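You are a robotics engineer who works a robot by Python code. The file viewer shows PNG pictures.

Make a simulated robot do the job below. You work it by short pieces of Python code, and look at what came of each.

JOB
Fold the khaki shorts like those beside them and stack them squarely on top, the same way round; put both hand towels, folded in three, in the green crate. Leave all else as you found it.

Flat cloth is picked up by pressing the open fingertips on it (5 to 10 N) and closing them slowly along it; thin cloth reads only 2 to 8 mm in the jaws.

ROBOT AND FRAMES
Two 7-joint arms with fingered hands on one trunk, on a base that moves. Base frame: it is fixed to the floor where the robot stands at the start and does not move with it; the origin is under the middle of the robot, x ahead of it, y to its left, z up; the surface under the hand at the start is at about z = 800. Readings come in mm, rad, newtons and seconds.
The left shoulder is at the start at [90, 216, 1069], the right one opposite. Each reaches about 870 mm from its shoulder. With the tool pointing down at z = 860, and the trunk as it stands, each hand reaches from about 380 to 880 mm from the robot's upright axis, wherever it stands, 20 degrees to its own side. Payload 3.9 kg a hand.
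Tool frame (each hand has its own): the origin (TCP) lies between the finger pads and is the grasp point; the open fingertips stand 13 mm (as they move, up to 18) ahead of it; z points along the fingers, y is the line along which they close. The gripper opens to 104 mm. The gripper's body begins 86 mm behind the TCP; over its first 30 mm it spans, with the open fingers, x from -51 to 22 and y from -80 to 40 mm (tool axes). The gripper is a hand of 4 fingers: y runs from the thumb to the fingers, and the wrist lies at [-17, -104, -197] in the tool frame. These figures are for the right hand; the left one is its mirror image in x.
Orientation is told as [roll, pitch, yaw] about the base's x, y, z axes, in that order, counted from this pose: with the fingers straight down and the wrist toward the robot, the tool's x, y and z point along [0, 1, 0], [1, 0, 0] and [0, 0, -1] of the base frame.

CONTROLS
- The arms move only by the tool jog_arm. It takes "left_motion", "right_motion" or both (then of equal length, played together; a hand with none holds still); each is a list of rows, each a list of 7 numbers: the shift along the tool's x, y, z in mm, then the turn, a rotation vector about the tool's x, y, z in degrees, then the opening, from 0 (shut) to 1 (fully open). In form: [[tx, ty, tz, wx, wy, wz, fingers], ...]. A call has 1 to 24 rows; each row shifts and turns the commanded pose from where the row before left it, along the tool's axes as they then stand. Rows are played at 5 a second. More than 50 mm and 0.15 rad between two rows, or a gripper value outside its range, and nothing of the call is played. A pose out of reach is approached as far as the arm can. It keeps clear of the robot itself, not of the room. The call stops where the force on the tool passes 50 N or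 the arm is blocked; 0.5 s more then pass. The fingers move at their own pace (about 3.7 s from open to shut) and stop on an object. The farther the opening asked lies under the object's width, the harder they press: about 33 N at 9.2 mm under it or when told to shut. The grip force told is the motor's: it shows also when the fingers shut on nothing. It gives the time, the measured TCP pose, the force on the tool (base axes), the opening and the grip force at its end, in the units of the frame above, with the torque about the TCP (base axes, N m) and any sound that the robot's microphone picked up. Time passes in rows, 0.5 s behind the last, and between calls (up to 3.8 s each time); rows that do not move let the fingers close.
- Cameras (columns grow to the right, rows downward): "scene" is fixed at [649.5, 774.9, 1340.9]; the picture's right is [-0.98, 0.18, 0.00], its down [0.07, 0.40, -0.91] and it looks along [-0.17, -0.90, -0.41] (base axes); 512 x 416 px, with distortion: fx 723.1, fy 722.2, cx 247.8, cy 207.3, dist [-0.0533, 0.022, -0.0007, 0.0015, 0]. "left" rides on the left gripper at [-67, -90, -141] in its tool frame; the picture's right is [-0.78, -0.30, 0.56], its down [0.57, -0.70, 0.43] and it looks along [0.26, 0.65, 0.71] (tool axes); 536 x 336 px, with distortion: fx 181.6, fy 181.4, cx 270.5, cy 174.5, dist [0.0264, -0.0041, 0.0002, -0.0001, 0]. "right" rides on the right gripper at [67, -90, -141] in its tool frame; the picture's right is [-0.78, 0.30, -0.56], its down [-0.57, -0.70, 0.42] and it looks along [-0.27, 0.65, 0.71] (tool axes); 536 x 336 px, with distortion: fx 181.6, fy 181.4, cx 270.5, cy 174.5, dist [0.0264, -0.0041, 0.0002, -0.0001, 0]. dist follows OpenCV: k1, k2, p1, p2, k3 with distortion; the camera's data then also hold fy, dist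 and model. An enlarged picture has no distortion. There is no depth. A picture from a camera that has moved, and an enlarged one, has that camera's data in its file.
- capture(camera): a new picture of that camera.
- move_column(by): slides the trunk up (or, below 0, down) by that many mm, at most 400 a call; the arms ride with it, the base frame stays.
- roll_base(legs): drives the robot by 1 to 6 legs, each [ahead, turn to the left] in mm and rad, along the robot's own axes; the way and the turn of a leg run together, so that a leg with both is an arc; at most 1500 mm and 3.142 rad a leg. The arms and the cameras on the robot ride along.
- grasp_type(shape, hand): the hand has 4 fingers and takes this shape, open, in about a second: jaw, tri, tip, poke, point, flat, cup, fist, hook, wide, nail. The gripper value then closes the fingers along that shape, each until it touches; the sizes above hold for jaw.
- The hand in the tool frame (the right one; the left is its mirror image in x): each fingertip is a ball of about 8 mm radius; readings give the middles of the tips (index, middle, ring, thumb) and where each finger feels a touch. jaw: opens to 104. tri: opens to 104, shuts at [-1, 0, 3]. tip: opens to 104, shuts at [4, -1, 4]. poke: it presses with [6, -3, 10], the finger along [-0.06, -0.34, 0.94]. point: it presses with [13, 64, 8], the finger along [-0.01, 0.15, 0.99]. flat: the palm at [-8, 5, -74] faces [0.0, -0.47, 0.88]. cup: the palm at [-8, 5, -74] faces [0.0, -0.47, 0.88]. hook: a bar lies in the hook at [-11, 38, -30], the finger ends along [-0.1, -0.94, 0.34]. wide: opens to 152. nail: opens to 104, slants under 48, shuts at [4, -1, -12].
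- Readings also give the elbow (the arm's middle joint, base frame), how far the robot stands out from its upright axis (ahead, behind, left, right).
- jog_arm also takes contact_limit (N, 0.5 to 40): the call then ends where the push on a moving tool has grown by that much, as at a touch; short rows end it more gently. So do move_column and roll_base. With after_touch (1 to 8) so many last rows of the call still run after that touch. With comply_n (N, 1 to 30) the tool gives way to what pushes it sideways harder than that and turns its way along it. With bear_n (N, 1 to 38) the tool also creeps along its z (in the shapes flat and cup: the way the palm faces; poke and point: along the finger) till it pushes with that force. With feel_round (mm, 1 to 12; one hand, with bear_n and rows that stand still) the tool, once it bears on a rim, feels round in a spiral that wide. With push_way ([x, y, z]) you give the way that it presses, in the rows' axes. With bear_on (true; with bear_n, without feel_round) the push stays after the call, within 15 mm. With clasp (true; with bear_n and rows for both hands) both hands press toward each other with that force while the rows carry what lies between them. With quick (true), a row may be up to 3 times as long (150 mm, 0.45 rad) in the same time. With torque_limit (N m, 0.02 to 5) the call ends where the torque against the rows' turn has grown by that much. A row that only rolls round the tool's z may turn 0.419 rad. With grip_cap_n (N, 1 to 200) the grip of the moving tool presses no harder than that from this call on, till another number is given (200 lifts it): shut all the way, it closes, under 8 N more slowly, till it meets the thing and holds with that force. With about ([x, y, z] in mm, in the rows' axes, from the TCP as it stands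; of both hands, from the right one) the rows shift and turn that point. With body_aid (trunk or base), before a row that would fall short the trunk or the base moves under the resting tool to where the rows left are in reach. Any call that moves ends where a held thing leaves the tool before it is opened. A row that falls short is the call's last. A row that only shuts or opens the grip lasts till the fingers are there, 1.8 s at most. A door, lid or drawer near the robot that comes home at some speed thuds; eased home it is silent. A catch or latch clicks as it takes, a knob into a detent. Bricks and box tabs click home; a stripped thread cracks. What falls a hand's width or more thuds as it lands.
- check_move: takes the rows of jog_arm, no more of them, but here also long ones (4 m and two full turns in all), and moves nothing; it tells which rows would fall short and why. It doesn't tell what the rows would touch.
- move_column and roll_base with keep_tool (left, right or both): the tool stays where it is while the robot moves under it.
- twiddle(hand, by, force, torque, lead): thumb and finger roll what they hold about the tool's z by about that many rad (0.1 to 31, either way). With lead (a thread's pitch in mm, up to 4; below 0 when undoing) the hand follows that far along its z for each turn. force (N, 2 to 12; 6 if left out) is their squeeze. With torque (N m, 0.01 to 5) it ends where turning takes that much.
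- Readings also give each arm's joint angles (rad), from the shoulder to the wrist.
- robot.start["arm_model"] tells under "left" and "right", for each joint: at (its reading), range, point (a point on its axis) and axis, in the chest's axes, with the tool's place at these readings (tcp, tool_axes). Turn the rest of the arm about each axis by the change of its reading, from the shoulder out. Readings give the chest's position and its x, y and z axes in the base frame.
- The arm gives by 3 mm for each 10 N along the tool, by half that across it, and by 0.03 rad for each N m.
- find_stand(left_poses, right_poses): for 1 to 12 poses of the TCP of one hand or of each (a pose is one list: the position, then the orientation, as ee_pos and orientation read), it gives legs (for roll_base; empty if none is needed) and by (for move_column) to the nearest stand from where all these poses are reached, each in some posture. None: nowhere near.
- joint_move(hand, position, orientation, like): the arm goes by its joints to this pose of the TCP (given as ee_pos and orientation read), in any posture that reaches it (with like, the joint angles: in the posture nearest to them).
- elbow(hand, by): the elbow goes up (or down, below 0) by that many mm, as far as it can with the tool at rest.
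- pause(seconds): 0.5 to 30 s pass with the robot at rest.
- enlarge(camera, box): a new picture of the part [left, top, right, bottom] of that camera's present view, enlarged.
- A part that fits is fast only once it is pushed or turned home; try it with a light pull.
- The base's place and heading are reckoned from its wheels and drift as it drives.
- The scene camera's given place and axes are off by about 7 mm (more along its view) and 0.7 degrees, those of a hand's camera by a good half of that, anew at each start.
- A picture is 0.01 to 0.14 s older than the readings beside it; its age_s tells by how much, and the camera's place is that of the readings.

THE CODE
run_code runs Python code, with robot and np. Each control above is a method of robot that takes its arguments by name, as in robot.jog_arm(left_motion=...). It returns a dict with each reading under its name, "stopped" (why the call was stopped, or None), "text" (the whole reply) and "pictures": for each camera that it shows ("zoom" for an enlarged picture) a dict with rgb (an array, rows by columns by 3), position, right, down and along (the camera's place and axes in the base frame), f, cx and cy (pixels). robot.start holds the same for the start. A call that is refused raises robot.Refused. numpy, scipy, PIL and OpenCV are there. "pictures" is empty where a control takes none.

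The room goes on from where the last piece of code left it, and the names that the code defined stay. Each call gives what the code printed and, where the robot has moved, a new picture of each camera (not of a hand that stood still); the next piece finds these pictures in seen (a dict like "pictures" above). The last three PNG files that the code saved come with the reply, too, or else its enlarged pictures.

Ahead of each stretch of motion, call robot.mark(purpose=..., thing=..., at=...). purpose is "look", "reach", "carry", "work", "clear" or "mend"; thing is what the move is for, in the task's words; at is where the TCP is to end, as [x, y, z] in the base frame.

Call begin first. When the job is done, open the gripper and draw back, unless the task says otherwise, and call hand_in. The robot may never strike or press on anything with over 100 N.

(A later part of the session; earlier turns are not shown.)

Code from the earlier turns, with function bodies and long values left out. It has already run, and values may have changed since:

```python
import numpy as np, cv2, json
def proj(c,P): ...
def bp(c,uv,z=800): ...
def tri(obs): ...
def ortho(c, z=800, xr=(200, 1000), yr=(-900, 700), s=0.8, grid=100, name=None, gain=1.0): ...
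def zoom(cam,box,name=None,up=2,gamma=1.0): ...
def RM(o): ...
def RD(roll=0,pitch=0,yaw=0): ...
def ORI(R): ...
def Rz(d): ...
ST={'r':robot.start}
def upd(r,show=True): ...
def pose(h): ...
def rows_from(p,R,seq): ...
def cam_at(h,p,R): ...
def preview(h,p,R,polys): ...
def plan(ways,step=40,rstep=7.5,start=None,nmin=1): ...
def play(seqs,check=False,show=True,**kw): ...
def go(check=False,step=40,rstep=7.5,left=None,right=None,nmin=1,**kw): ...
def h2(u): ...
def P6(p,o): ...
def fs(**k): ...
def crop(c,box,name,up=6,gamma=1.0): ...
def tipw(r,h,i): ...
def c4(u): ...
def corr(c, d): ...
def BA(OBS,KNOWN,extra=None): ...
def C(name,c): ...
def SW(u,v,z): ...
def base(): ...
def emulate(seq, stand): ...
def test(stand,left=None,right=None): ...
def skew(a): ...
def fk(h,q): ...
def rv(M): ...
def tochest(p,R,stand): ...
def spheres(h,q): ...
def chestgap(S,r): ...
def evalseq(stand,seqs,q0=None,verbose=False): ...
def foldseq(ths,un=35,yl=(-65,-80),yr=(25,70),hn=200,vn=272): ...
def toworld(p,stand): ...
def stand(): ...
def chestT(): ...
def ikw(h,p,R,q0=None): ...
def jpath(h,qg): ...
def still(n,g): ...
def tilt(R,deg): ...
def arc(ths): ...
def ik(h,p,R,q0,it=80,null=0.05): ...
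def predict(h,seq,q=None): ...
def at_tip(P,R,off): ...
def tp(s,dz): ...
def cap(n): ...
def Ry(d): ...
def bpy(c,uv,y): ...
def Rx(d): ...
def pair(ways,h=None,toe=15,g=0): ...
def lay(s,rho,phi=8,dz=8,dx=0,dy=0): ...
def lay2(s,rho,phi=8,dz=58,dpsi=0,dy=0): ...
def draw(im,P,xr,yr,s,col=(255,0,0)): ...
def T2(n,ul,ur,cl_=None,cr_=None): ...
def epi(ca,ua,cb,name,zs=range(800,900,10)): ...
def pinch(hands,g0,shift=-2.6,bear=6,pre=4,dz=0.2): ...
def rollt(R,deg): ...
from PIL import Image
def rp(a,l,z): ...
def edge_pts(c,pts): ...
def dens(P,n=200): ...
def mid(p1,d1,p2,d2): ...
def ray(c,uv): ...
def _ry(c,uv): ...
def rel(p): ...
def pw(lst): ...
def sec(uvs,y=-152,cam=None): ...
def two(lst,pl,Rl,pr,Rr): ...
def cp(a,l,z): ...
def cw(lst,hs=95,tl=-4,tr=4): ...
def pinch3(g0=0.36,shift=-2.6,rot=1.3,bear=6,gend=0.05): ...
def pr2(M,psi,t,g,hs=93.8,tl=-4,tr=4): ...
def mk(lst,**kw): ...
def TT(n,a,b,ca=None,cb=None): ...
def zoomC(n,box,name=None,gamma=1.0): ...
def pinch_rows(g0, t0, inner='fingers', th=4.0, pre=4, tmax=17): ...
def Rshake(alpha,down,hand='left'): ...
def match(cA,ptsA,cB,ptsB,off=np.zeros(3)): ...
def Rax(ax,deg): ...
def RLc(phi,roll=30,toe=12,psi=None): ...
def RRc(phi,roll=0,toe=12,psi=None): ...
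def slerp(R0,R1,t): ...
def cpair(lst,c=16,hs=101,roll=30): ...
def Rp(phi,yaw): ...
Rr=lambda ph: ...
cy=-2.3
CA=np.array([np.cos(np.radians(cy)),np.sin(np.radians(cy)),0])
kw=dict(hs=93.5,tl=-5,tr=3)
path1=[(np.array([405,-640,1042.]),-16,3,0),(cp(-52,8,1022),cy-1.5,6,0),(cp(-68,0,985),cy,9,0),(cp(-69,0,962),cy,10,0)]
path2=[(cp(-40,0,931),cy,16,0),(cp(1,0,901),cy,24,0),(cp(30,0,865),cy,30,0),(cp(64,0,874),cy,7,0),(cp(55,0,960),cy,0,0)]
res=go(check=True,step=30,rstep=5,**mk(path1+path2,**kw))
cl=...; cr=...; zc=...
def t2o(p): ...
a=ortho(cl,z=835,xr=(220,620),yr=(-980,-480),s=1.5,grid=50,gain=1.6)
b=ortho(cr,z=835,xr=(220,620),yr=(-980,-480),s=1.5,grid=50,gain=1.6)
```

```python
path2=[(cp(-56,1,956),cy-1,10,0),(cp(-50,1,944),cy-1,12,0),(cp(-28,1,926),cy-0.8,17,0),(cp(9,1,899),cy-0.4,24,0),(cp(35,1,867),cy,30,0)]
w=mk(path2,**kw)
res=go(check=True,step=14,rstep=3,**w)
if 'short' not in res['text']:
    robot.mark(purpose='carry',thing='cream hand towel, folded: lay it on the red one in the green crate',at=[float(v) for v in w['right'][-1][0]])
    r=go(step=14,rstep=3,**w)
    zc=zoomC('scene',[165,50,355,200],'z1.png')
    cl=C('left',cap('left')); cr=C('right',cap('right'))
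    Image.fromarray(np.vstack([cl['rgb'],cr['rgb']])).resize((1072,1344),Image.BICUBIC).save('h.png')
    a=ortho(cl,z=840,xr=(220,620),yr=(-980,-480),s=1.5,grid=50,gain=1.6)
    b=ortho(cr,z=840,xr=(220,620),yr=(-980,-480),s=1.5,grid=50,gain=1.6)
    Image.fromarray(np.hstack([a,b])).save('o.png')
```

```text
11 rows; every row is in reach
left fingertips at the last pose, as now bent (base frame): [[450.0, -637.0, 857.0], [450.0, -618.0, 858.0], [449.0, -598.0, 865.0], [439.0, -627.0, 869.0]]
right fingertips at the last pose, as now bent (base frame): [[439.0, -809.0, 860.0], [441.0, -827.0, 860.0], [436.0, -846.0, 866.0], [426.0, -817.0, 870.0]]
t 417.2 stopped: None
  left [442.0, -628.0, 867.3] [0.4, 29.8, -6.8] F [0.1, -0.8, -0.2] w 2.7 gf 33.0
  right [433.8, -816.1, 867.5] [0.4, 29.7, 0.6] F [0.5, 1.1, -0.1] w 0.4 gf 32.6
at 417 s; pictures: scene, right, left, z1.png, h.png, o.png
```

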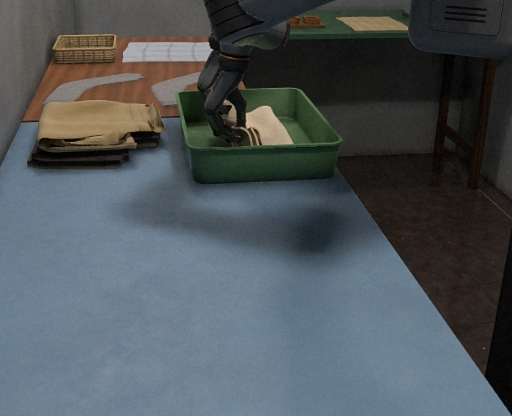

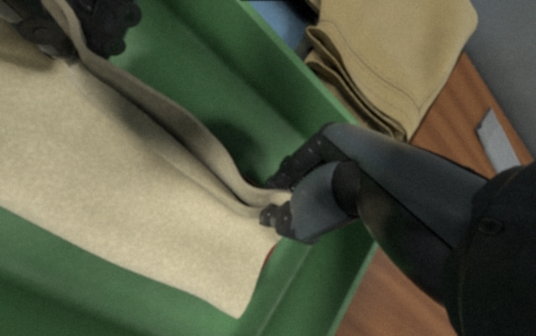

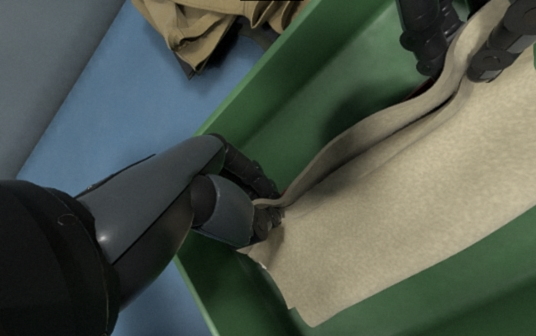

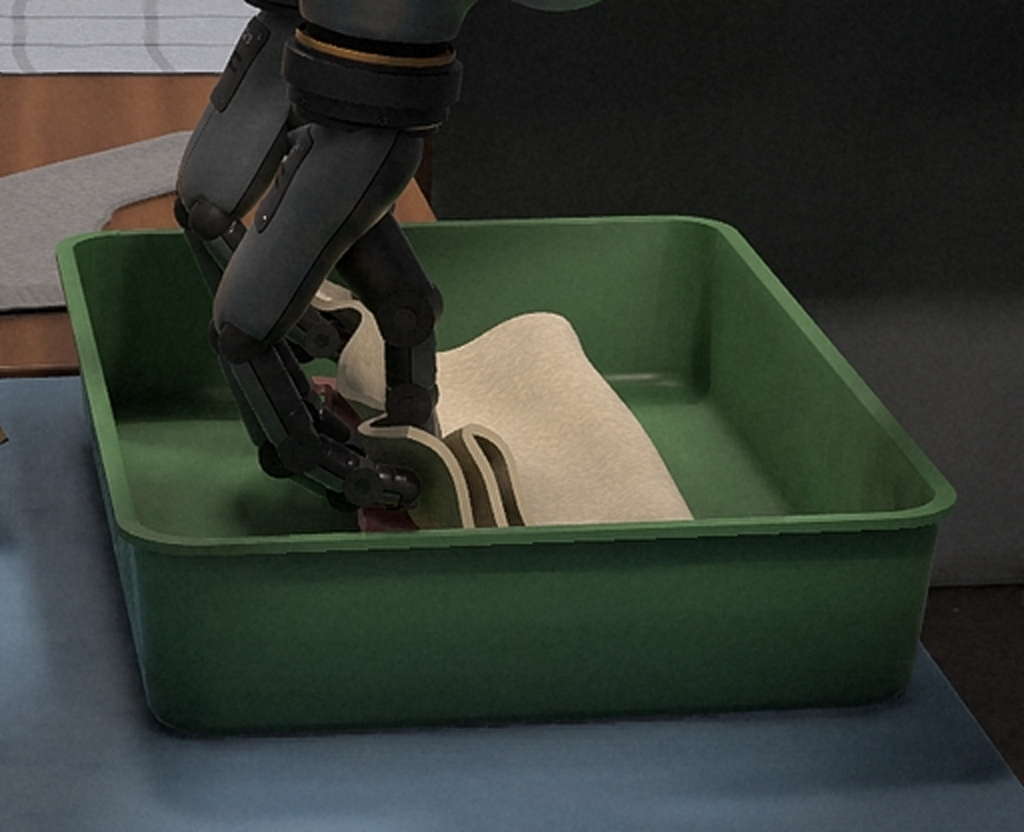

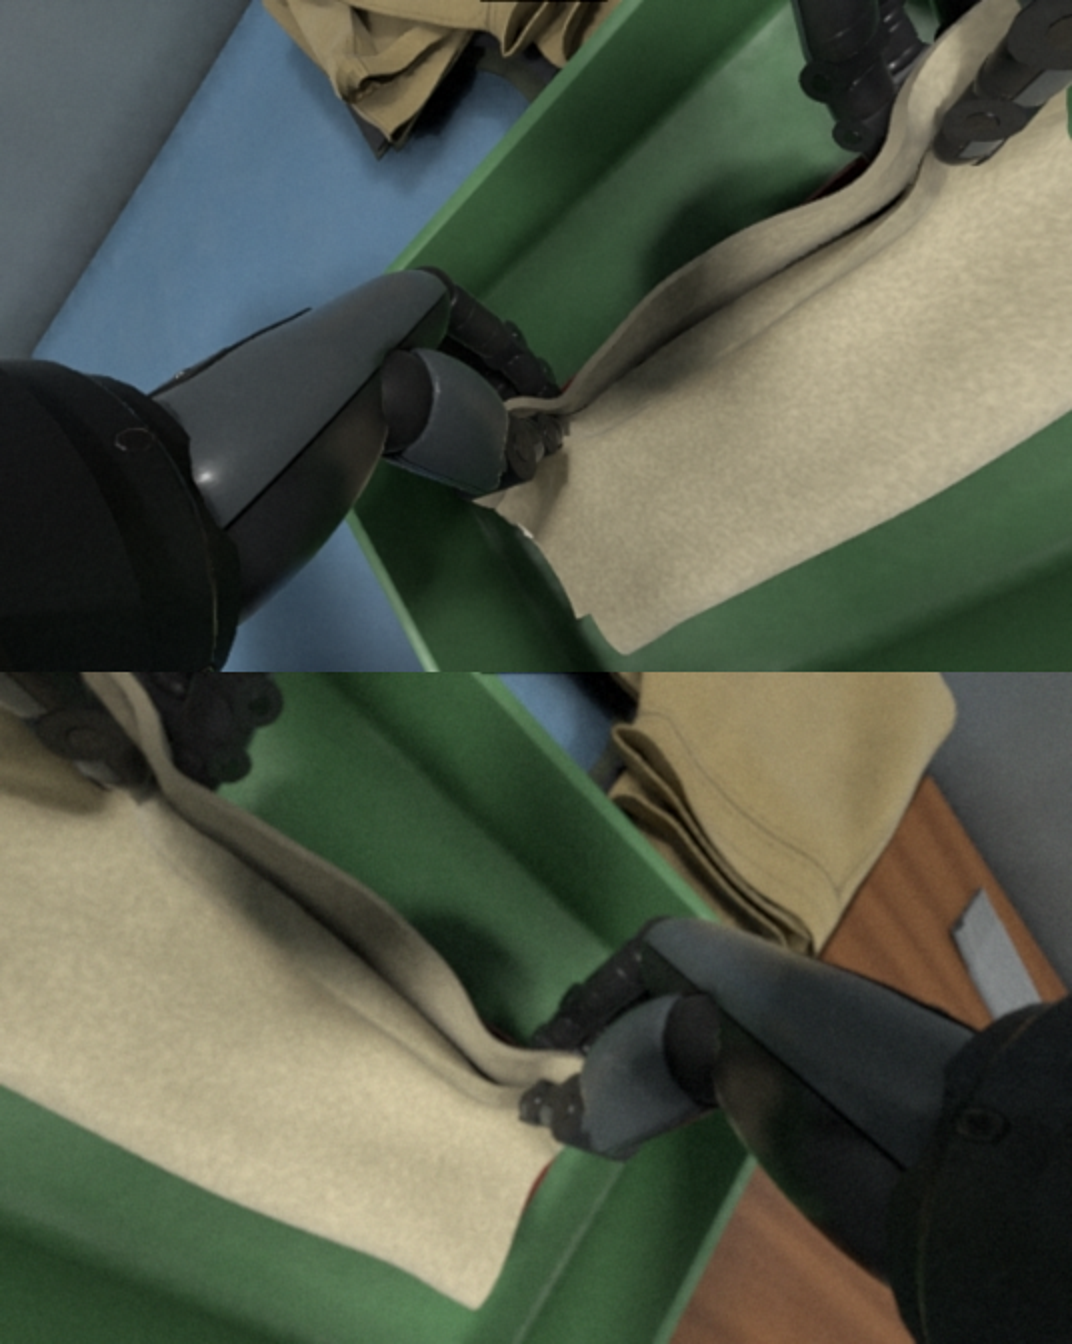

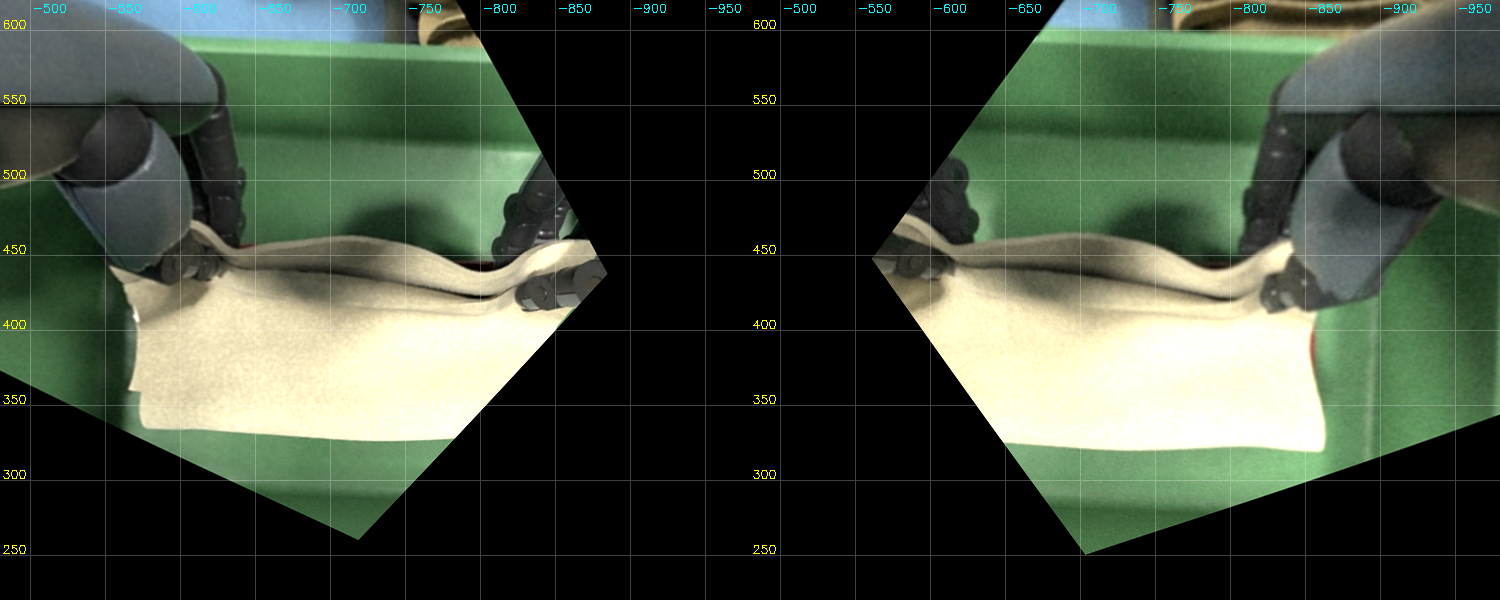

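```python
path3=[(cp(42,1,861),cy,30,0.0),(cp(50,1,861),cy,27,0.14),(cp(60,1,866),cy,17,0.25),(cp(68,1,877),cy,8,0.28),(cp(67,1,915),cy,4,0.29),(cp(45,1,985),cy,2,0.35)]
w=mk(path3,**kw)
res=go(check=True,step=14,rstep=2.5,**w)
if 'short' not in res['text']:
    robot.mark(purpose='clear',thing='cream hand towel in the green crate: let go',at=[float(v) for v in w['right'][-1][0]])
    s1=plan(mk(path3[:4],**kw),step=5,rstep=2.6)
    st={h:s1[h][-1] for h in s1}
    s2=plan(mk(path3[4:],**kw),step=22,rstep=4,start=st)
    r=play({h:s1[h]+s2[h] for h in s1})
    zc=zoomC('scene',[165,50,355,200],'z1.png')
    cl=C('left',cap('left')); cr=C('right',cap('right'))
    Image.fromarray(np.vstack([cl['rgb'],cr['rgb']])).resize((1072,1344),Image.BICUBIC).save('h.png')
    a=ortho(cl,z=840,xr=(220,620),yr=(-980,-480),s=1.5,grid=50,gain=1.1)
    b=ortho(cr,z=840,xr=(220,620),yr=(-980,-480),s=1.5,grid=50,gain=1.1)
    Image.fromarray(np.hstack([a,b])).save('o.png')
```

```text
18 rows; every row is in reach
left fingertips at the last pose, as now bent (base frame): [[461.0, -638.0, 980.0], [463.0, -619.0, 980.0], [459.0, -600.0, 984.0], [448.0, -628.0, 985.0]]
right fingertips at the last pose, as now bent (base frame): [[451.0, -808.0, 981.0], [453.0, -826.0, 982.0], [447.0, -845.0, 985.0], [434.0, -816.0, 984.0]]
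t 421.6 stopped: None
  left [450.4, -628.9, 984.7] [-0.4, 2.3, -7.4] F [0.7, 0.0, -0.4] w 35.9 gf 0.0
  right [442.7, -815.6, 986.3] [-0.4, 2.3, 0.7] F [0.5, 0.5, -0.1] w 37.4 gf 0.0
at 422 s; pictures: scene, right, left, z1.png, h.png, o.png
```

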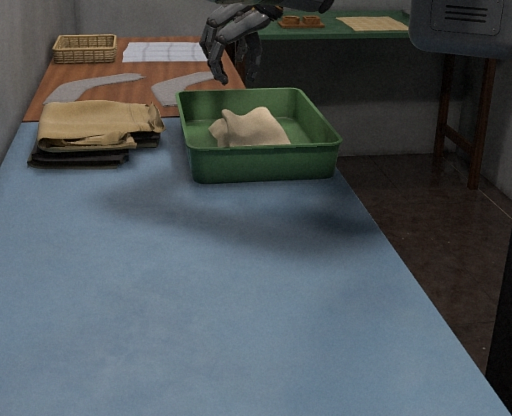

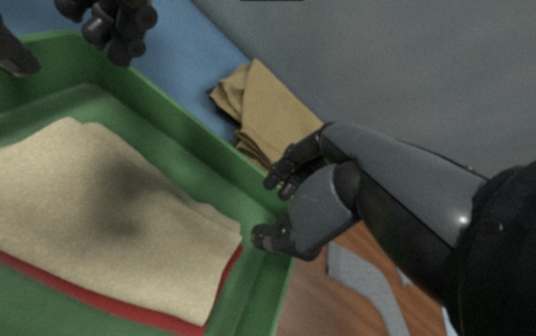

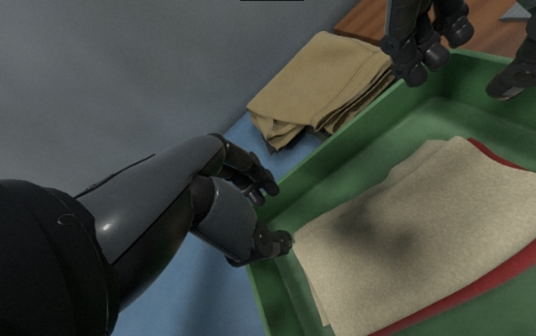

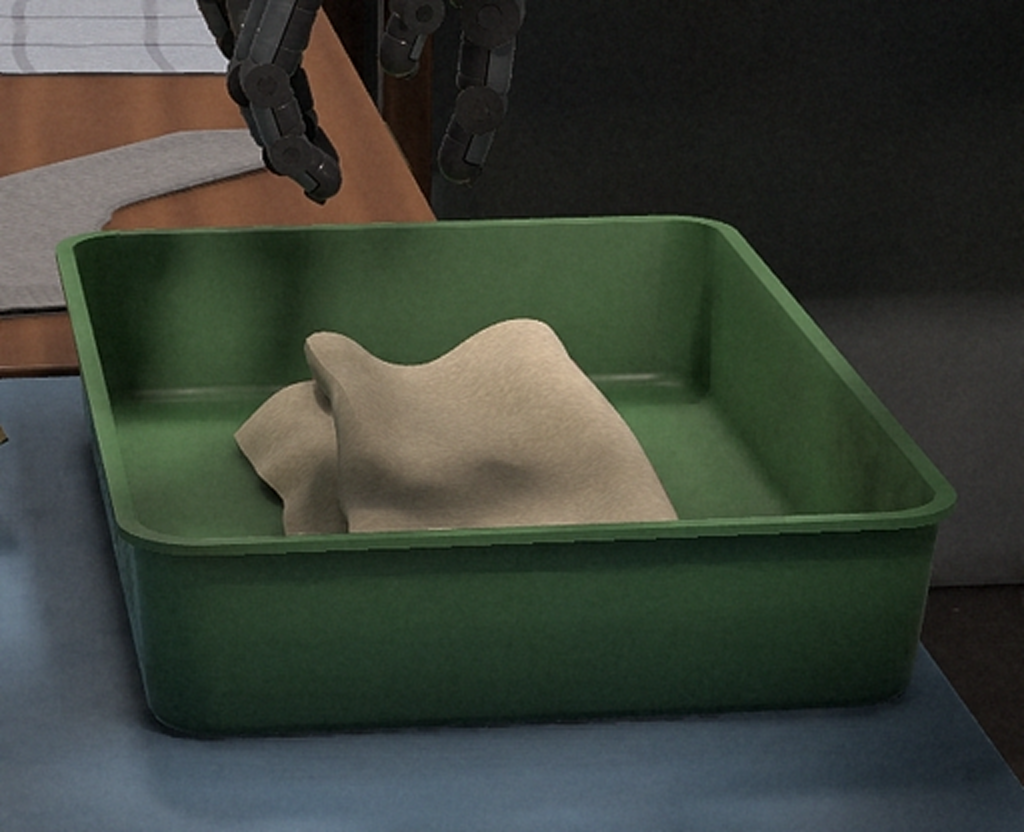

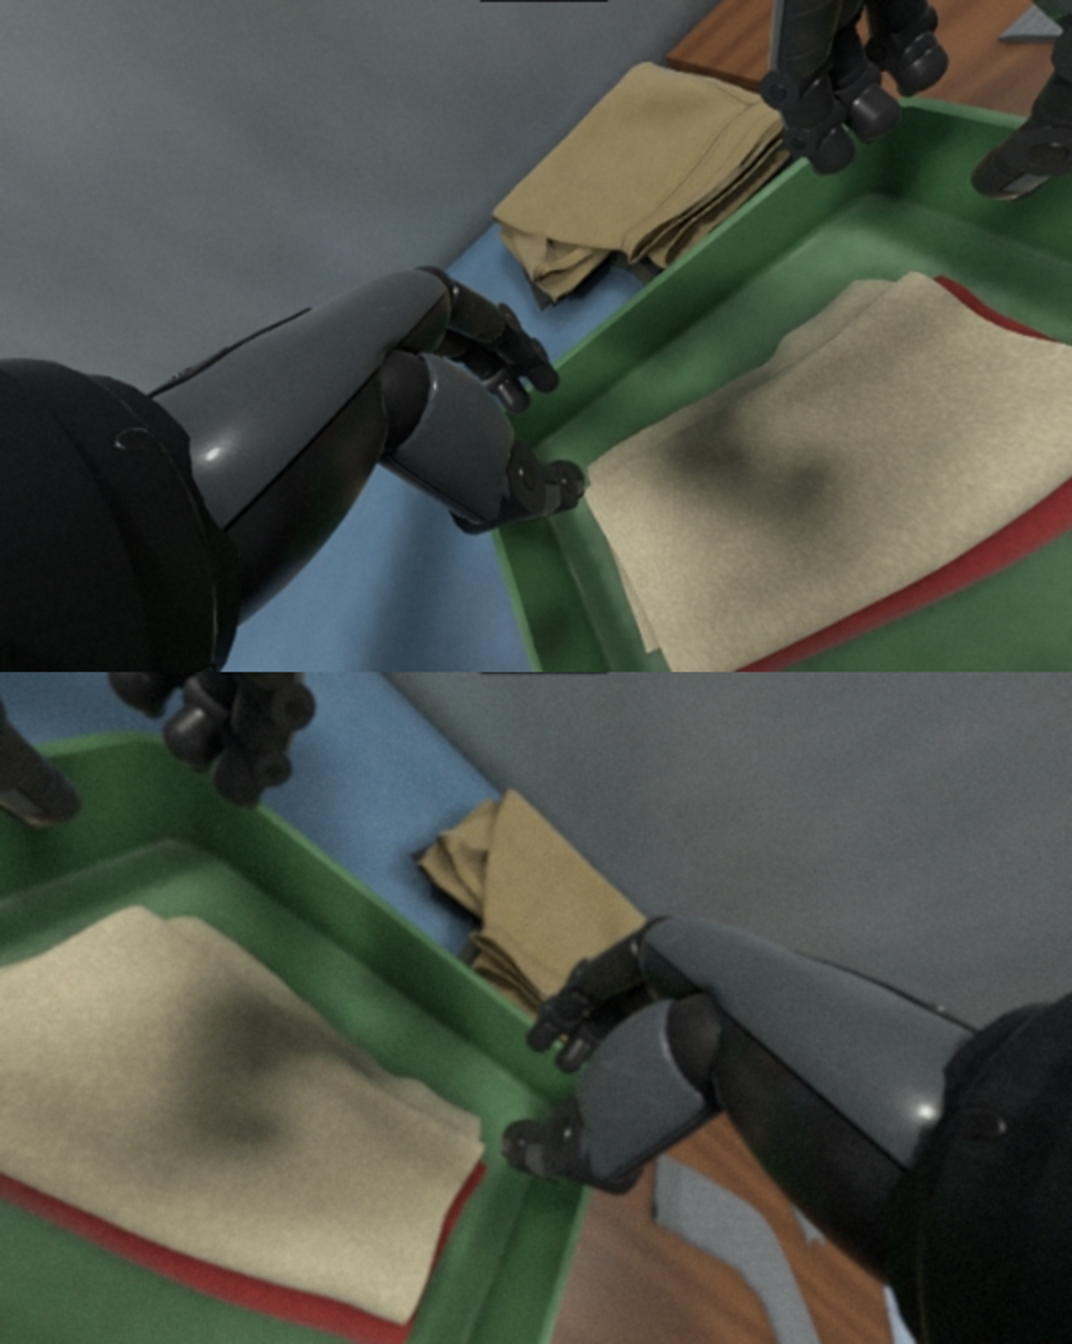

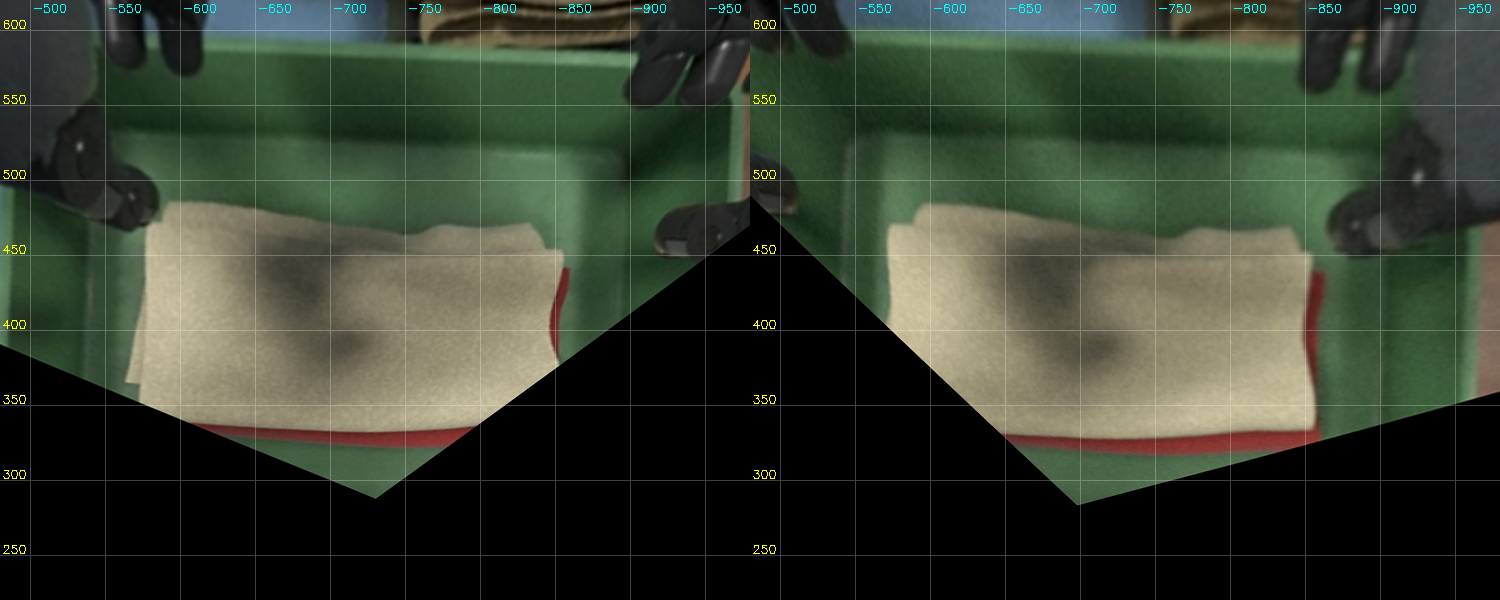

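```python
z1=zoomC('scene',[15,85,185,185],'z1.png',gamma=0.8)
z2=zoomC('left',[230,10,420,170],'z2.png',gamma=0.8)
a=ortho(cl,z=865,xr=(530,860),yr=(-980,-560),s=1.8,grid=50,gain=1.3)
b=ortho(cr,z=865,xr=(530,860),yr=(-980,-560),s=1.8,grid=50,gain=1.3)
Image.fromarray(np.hstack([a,b])).save('o.png')
```

```text
at 422 s; pictures: z1.png, z2.png, o.png
```

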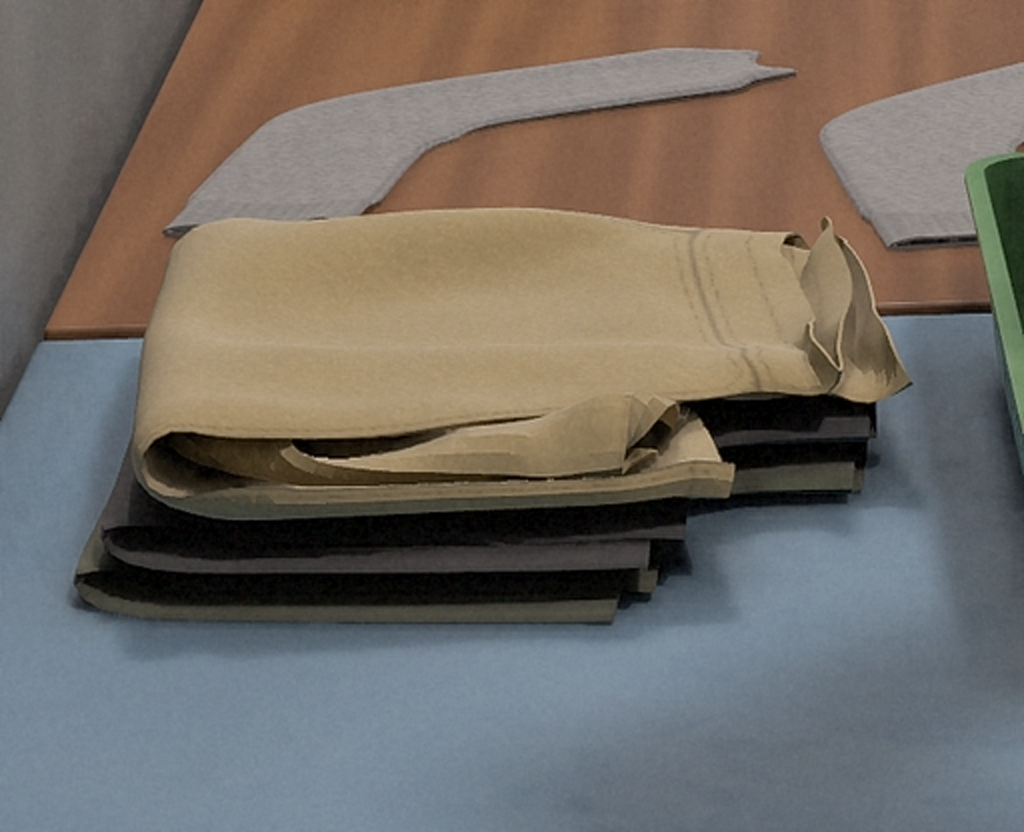

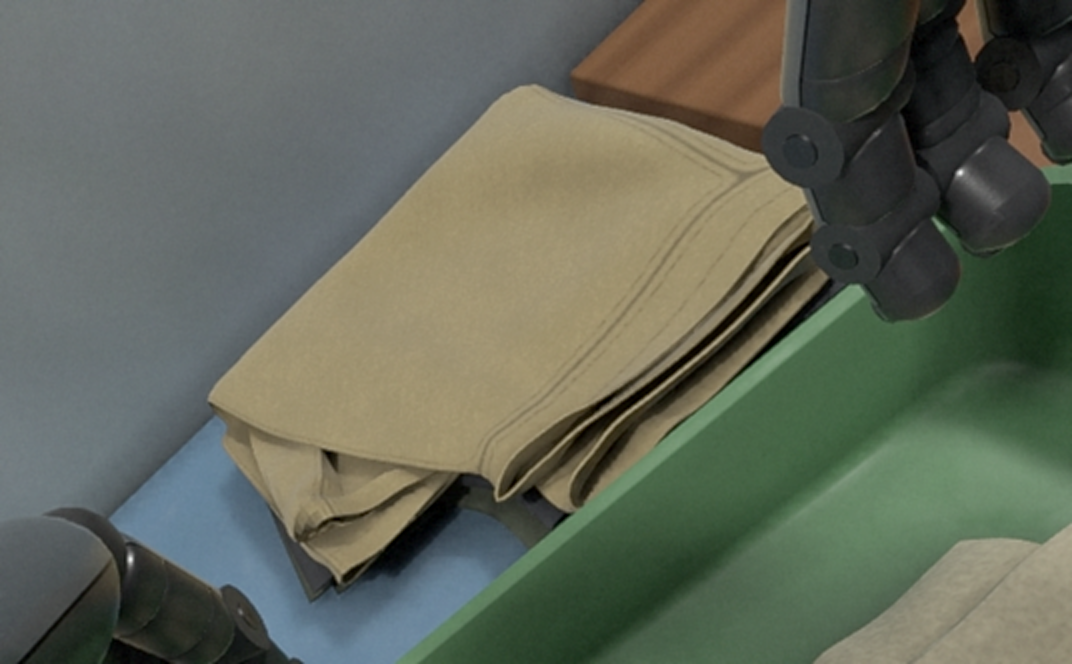

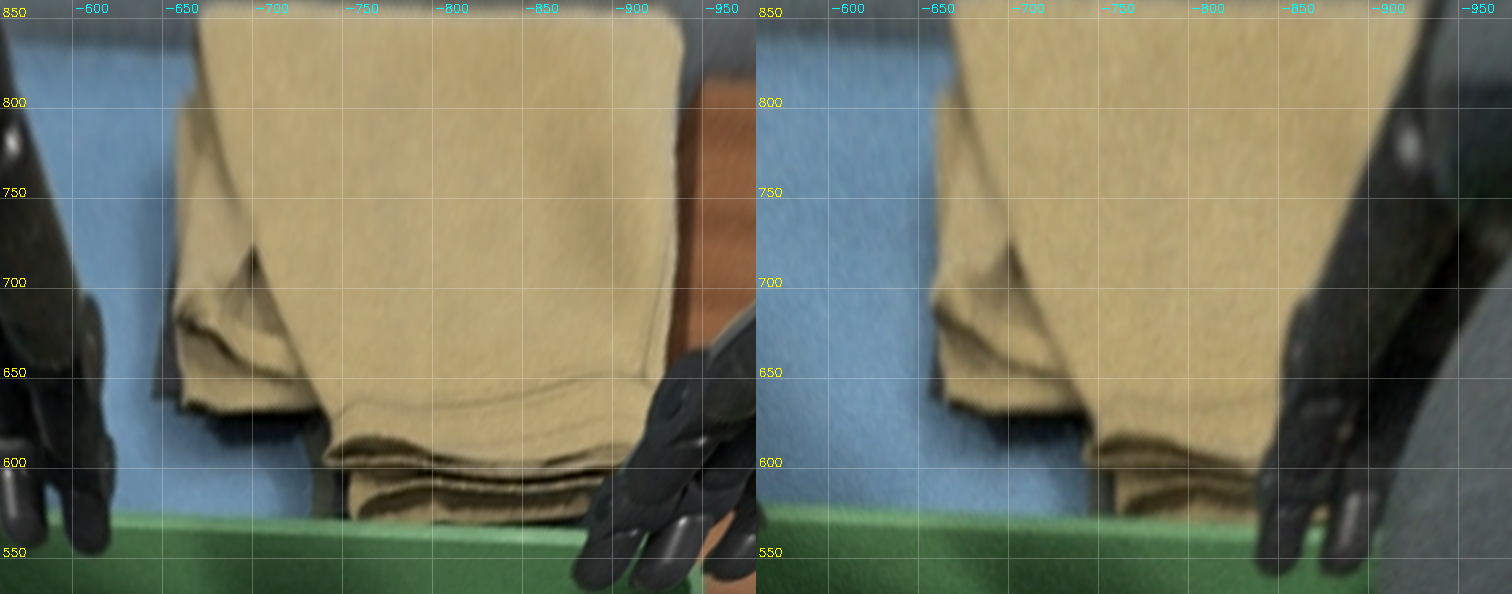

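```python
w=mk([(np.array([425,-690,1040.]),-10,0,0.6),(np.array([385,-590,1100.]),-30,-5,1.0)],hs=125,tl=-5,tr=5)
res=go(check=True,step=22,rstep=4,**w)
if 'short' not in res['text']:
    robot.mark(purpose='clear',thing='green crate and stack of shorts: hands away',at=[float(v) for v in w['right'][-1][0]])
    r=go(step=16,rstep=3,**w)
    zc=zoomC('scene',[10,20,360,220],'z1.png',gamma=0.8)
    cl=C('left',cap('left')); cr=C('right',cap('right'))
    a=ortho(cl,z=840,xr=(220,900),yr=(-1000,-450),s=1.3,grid=50,gain=1.1)
    b=ortho(cr,z=840,xr=(220,900),yr=(-1000,-450),s=1.3,grid=50,gain=1.1)
    Image.fromarray(np.hstack([a,b])).save('o.png')
    s0=robot.start['pictures']['scene']['rgb']; s1=cap('scene')['rgb']
    Image.fromarray(np.hstack([s0,s1])).resize((1536,624),Image.BICUBIC).save('s.png')
```

```text
12 rows; every row is in reach
left fingertips at the last pose, as now bent (base frame): [[464.0, -504.0, 1099.0], [475.0, -488.0, 1099.0], [487.0, -471.0, 1103.0], [425.0, -467.0, 1095.0]]
right fingertips at the last pose, as now bent (base frame): [[350.0, -701.0, 1098.0], [342.0, -719.0, 1098.0], [333.0, -738.0, 1101.0], [298.0, -687.0, 1095.0]]
t 428.9 stopped: None
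  left [447.3, -481.8, 1100.6] [0.2, -5.0, -35.0] F [0.5, -0.1, 0.0] w 101.4 gf 0.1
  right [323.0, -698.2, 1099.6] [0.2, -5.0, -25.1] F [0.3, 0.3, 0.1] w 100.2 gf 0.1
at 429 s; pictures: scene, right, left, z1.png, o.png, s.png
```

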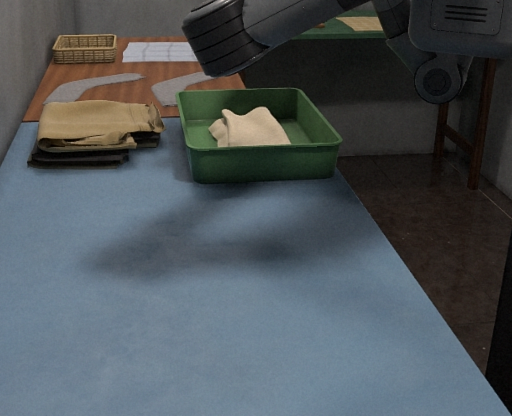

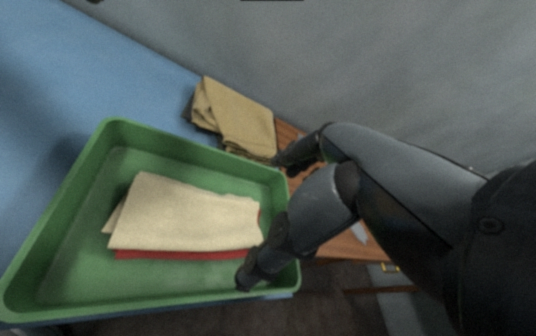

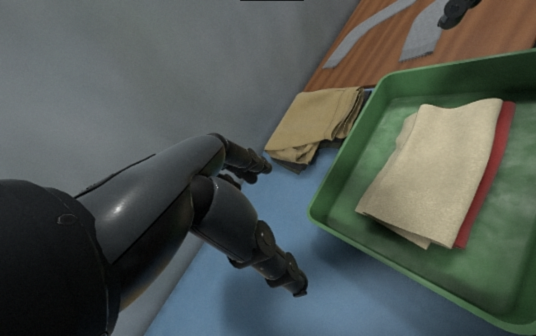

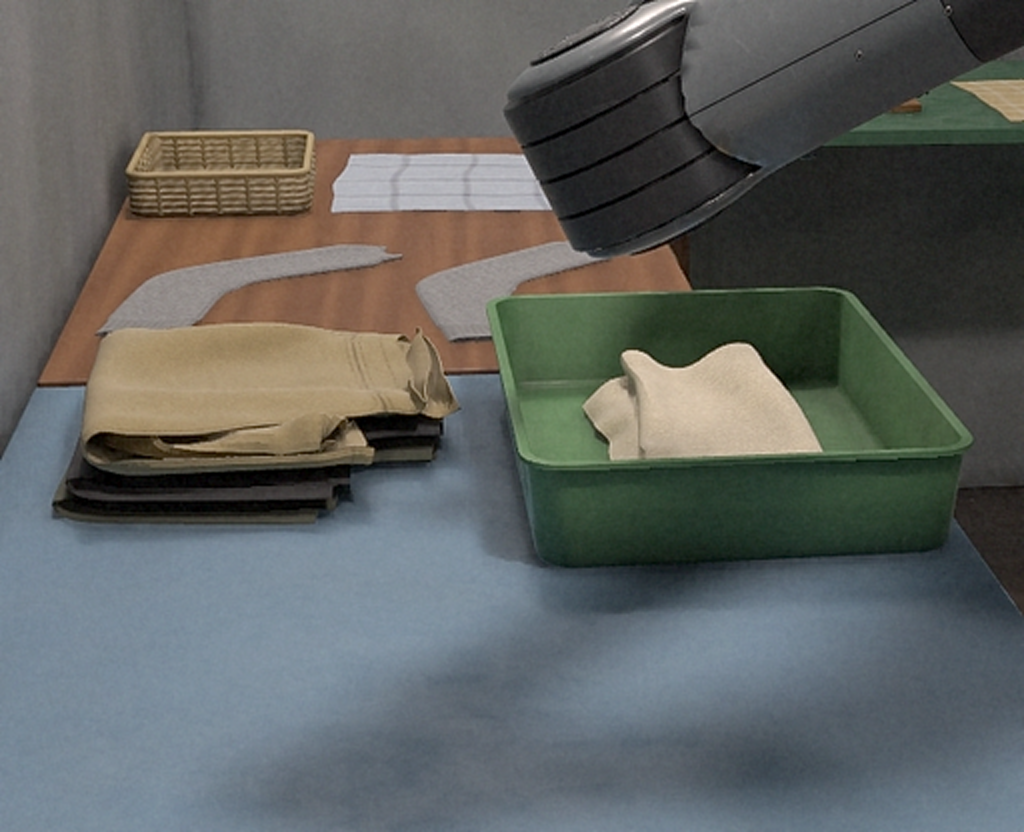

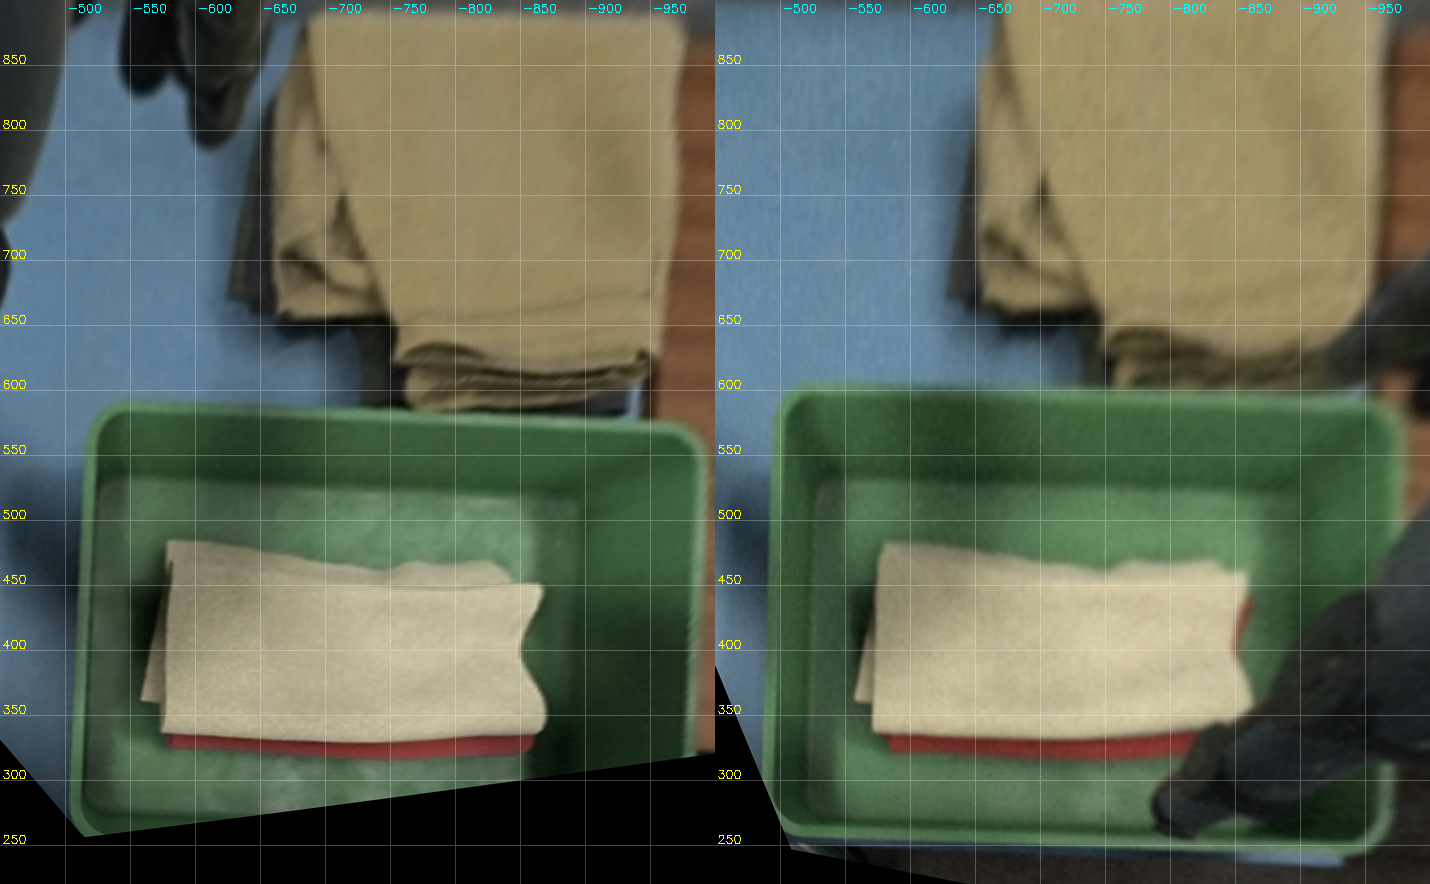

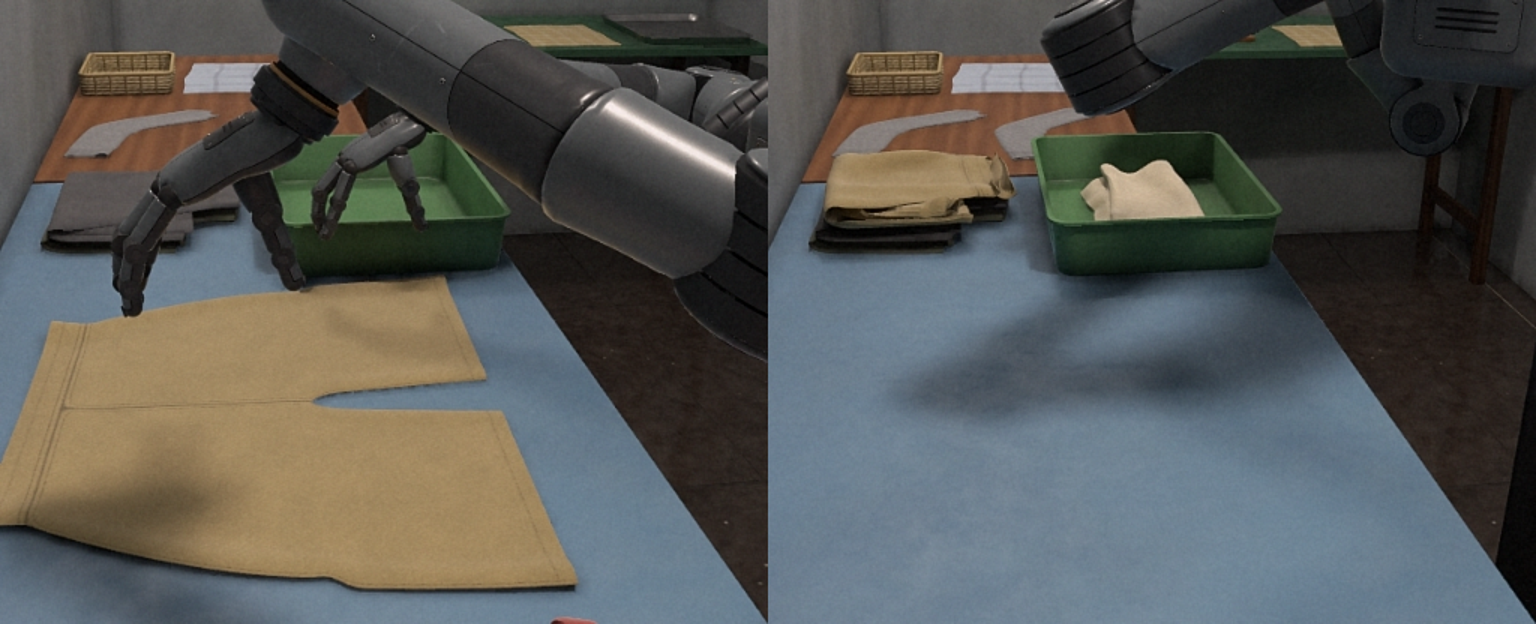

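Request:
hand_in()

```text
Handed in.
```

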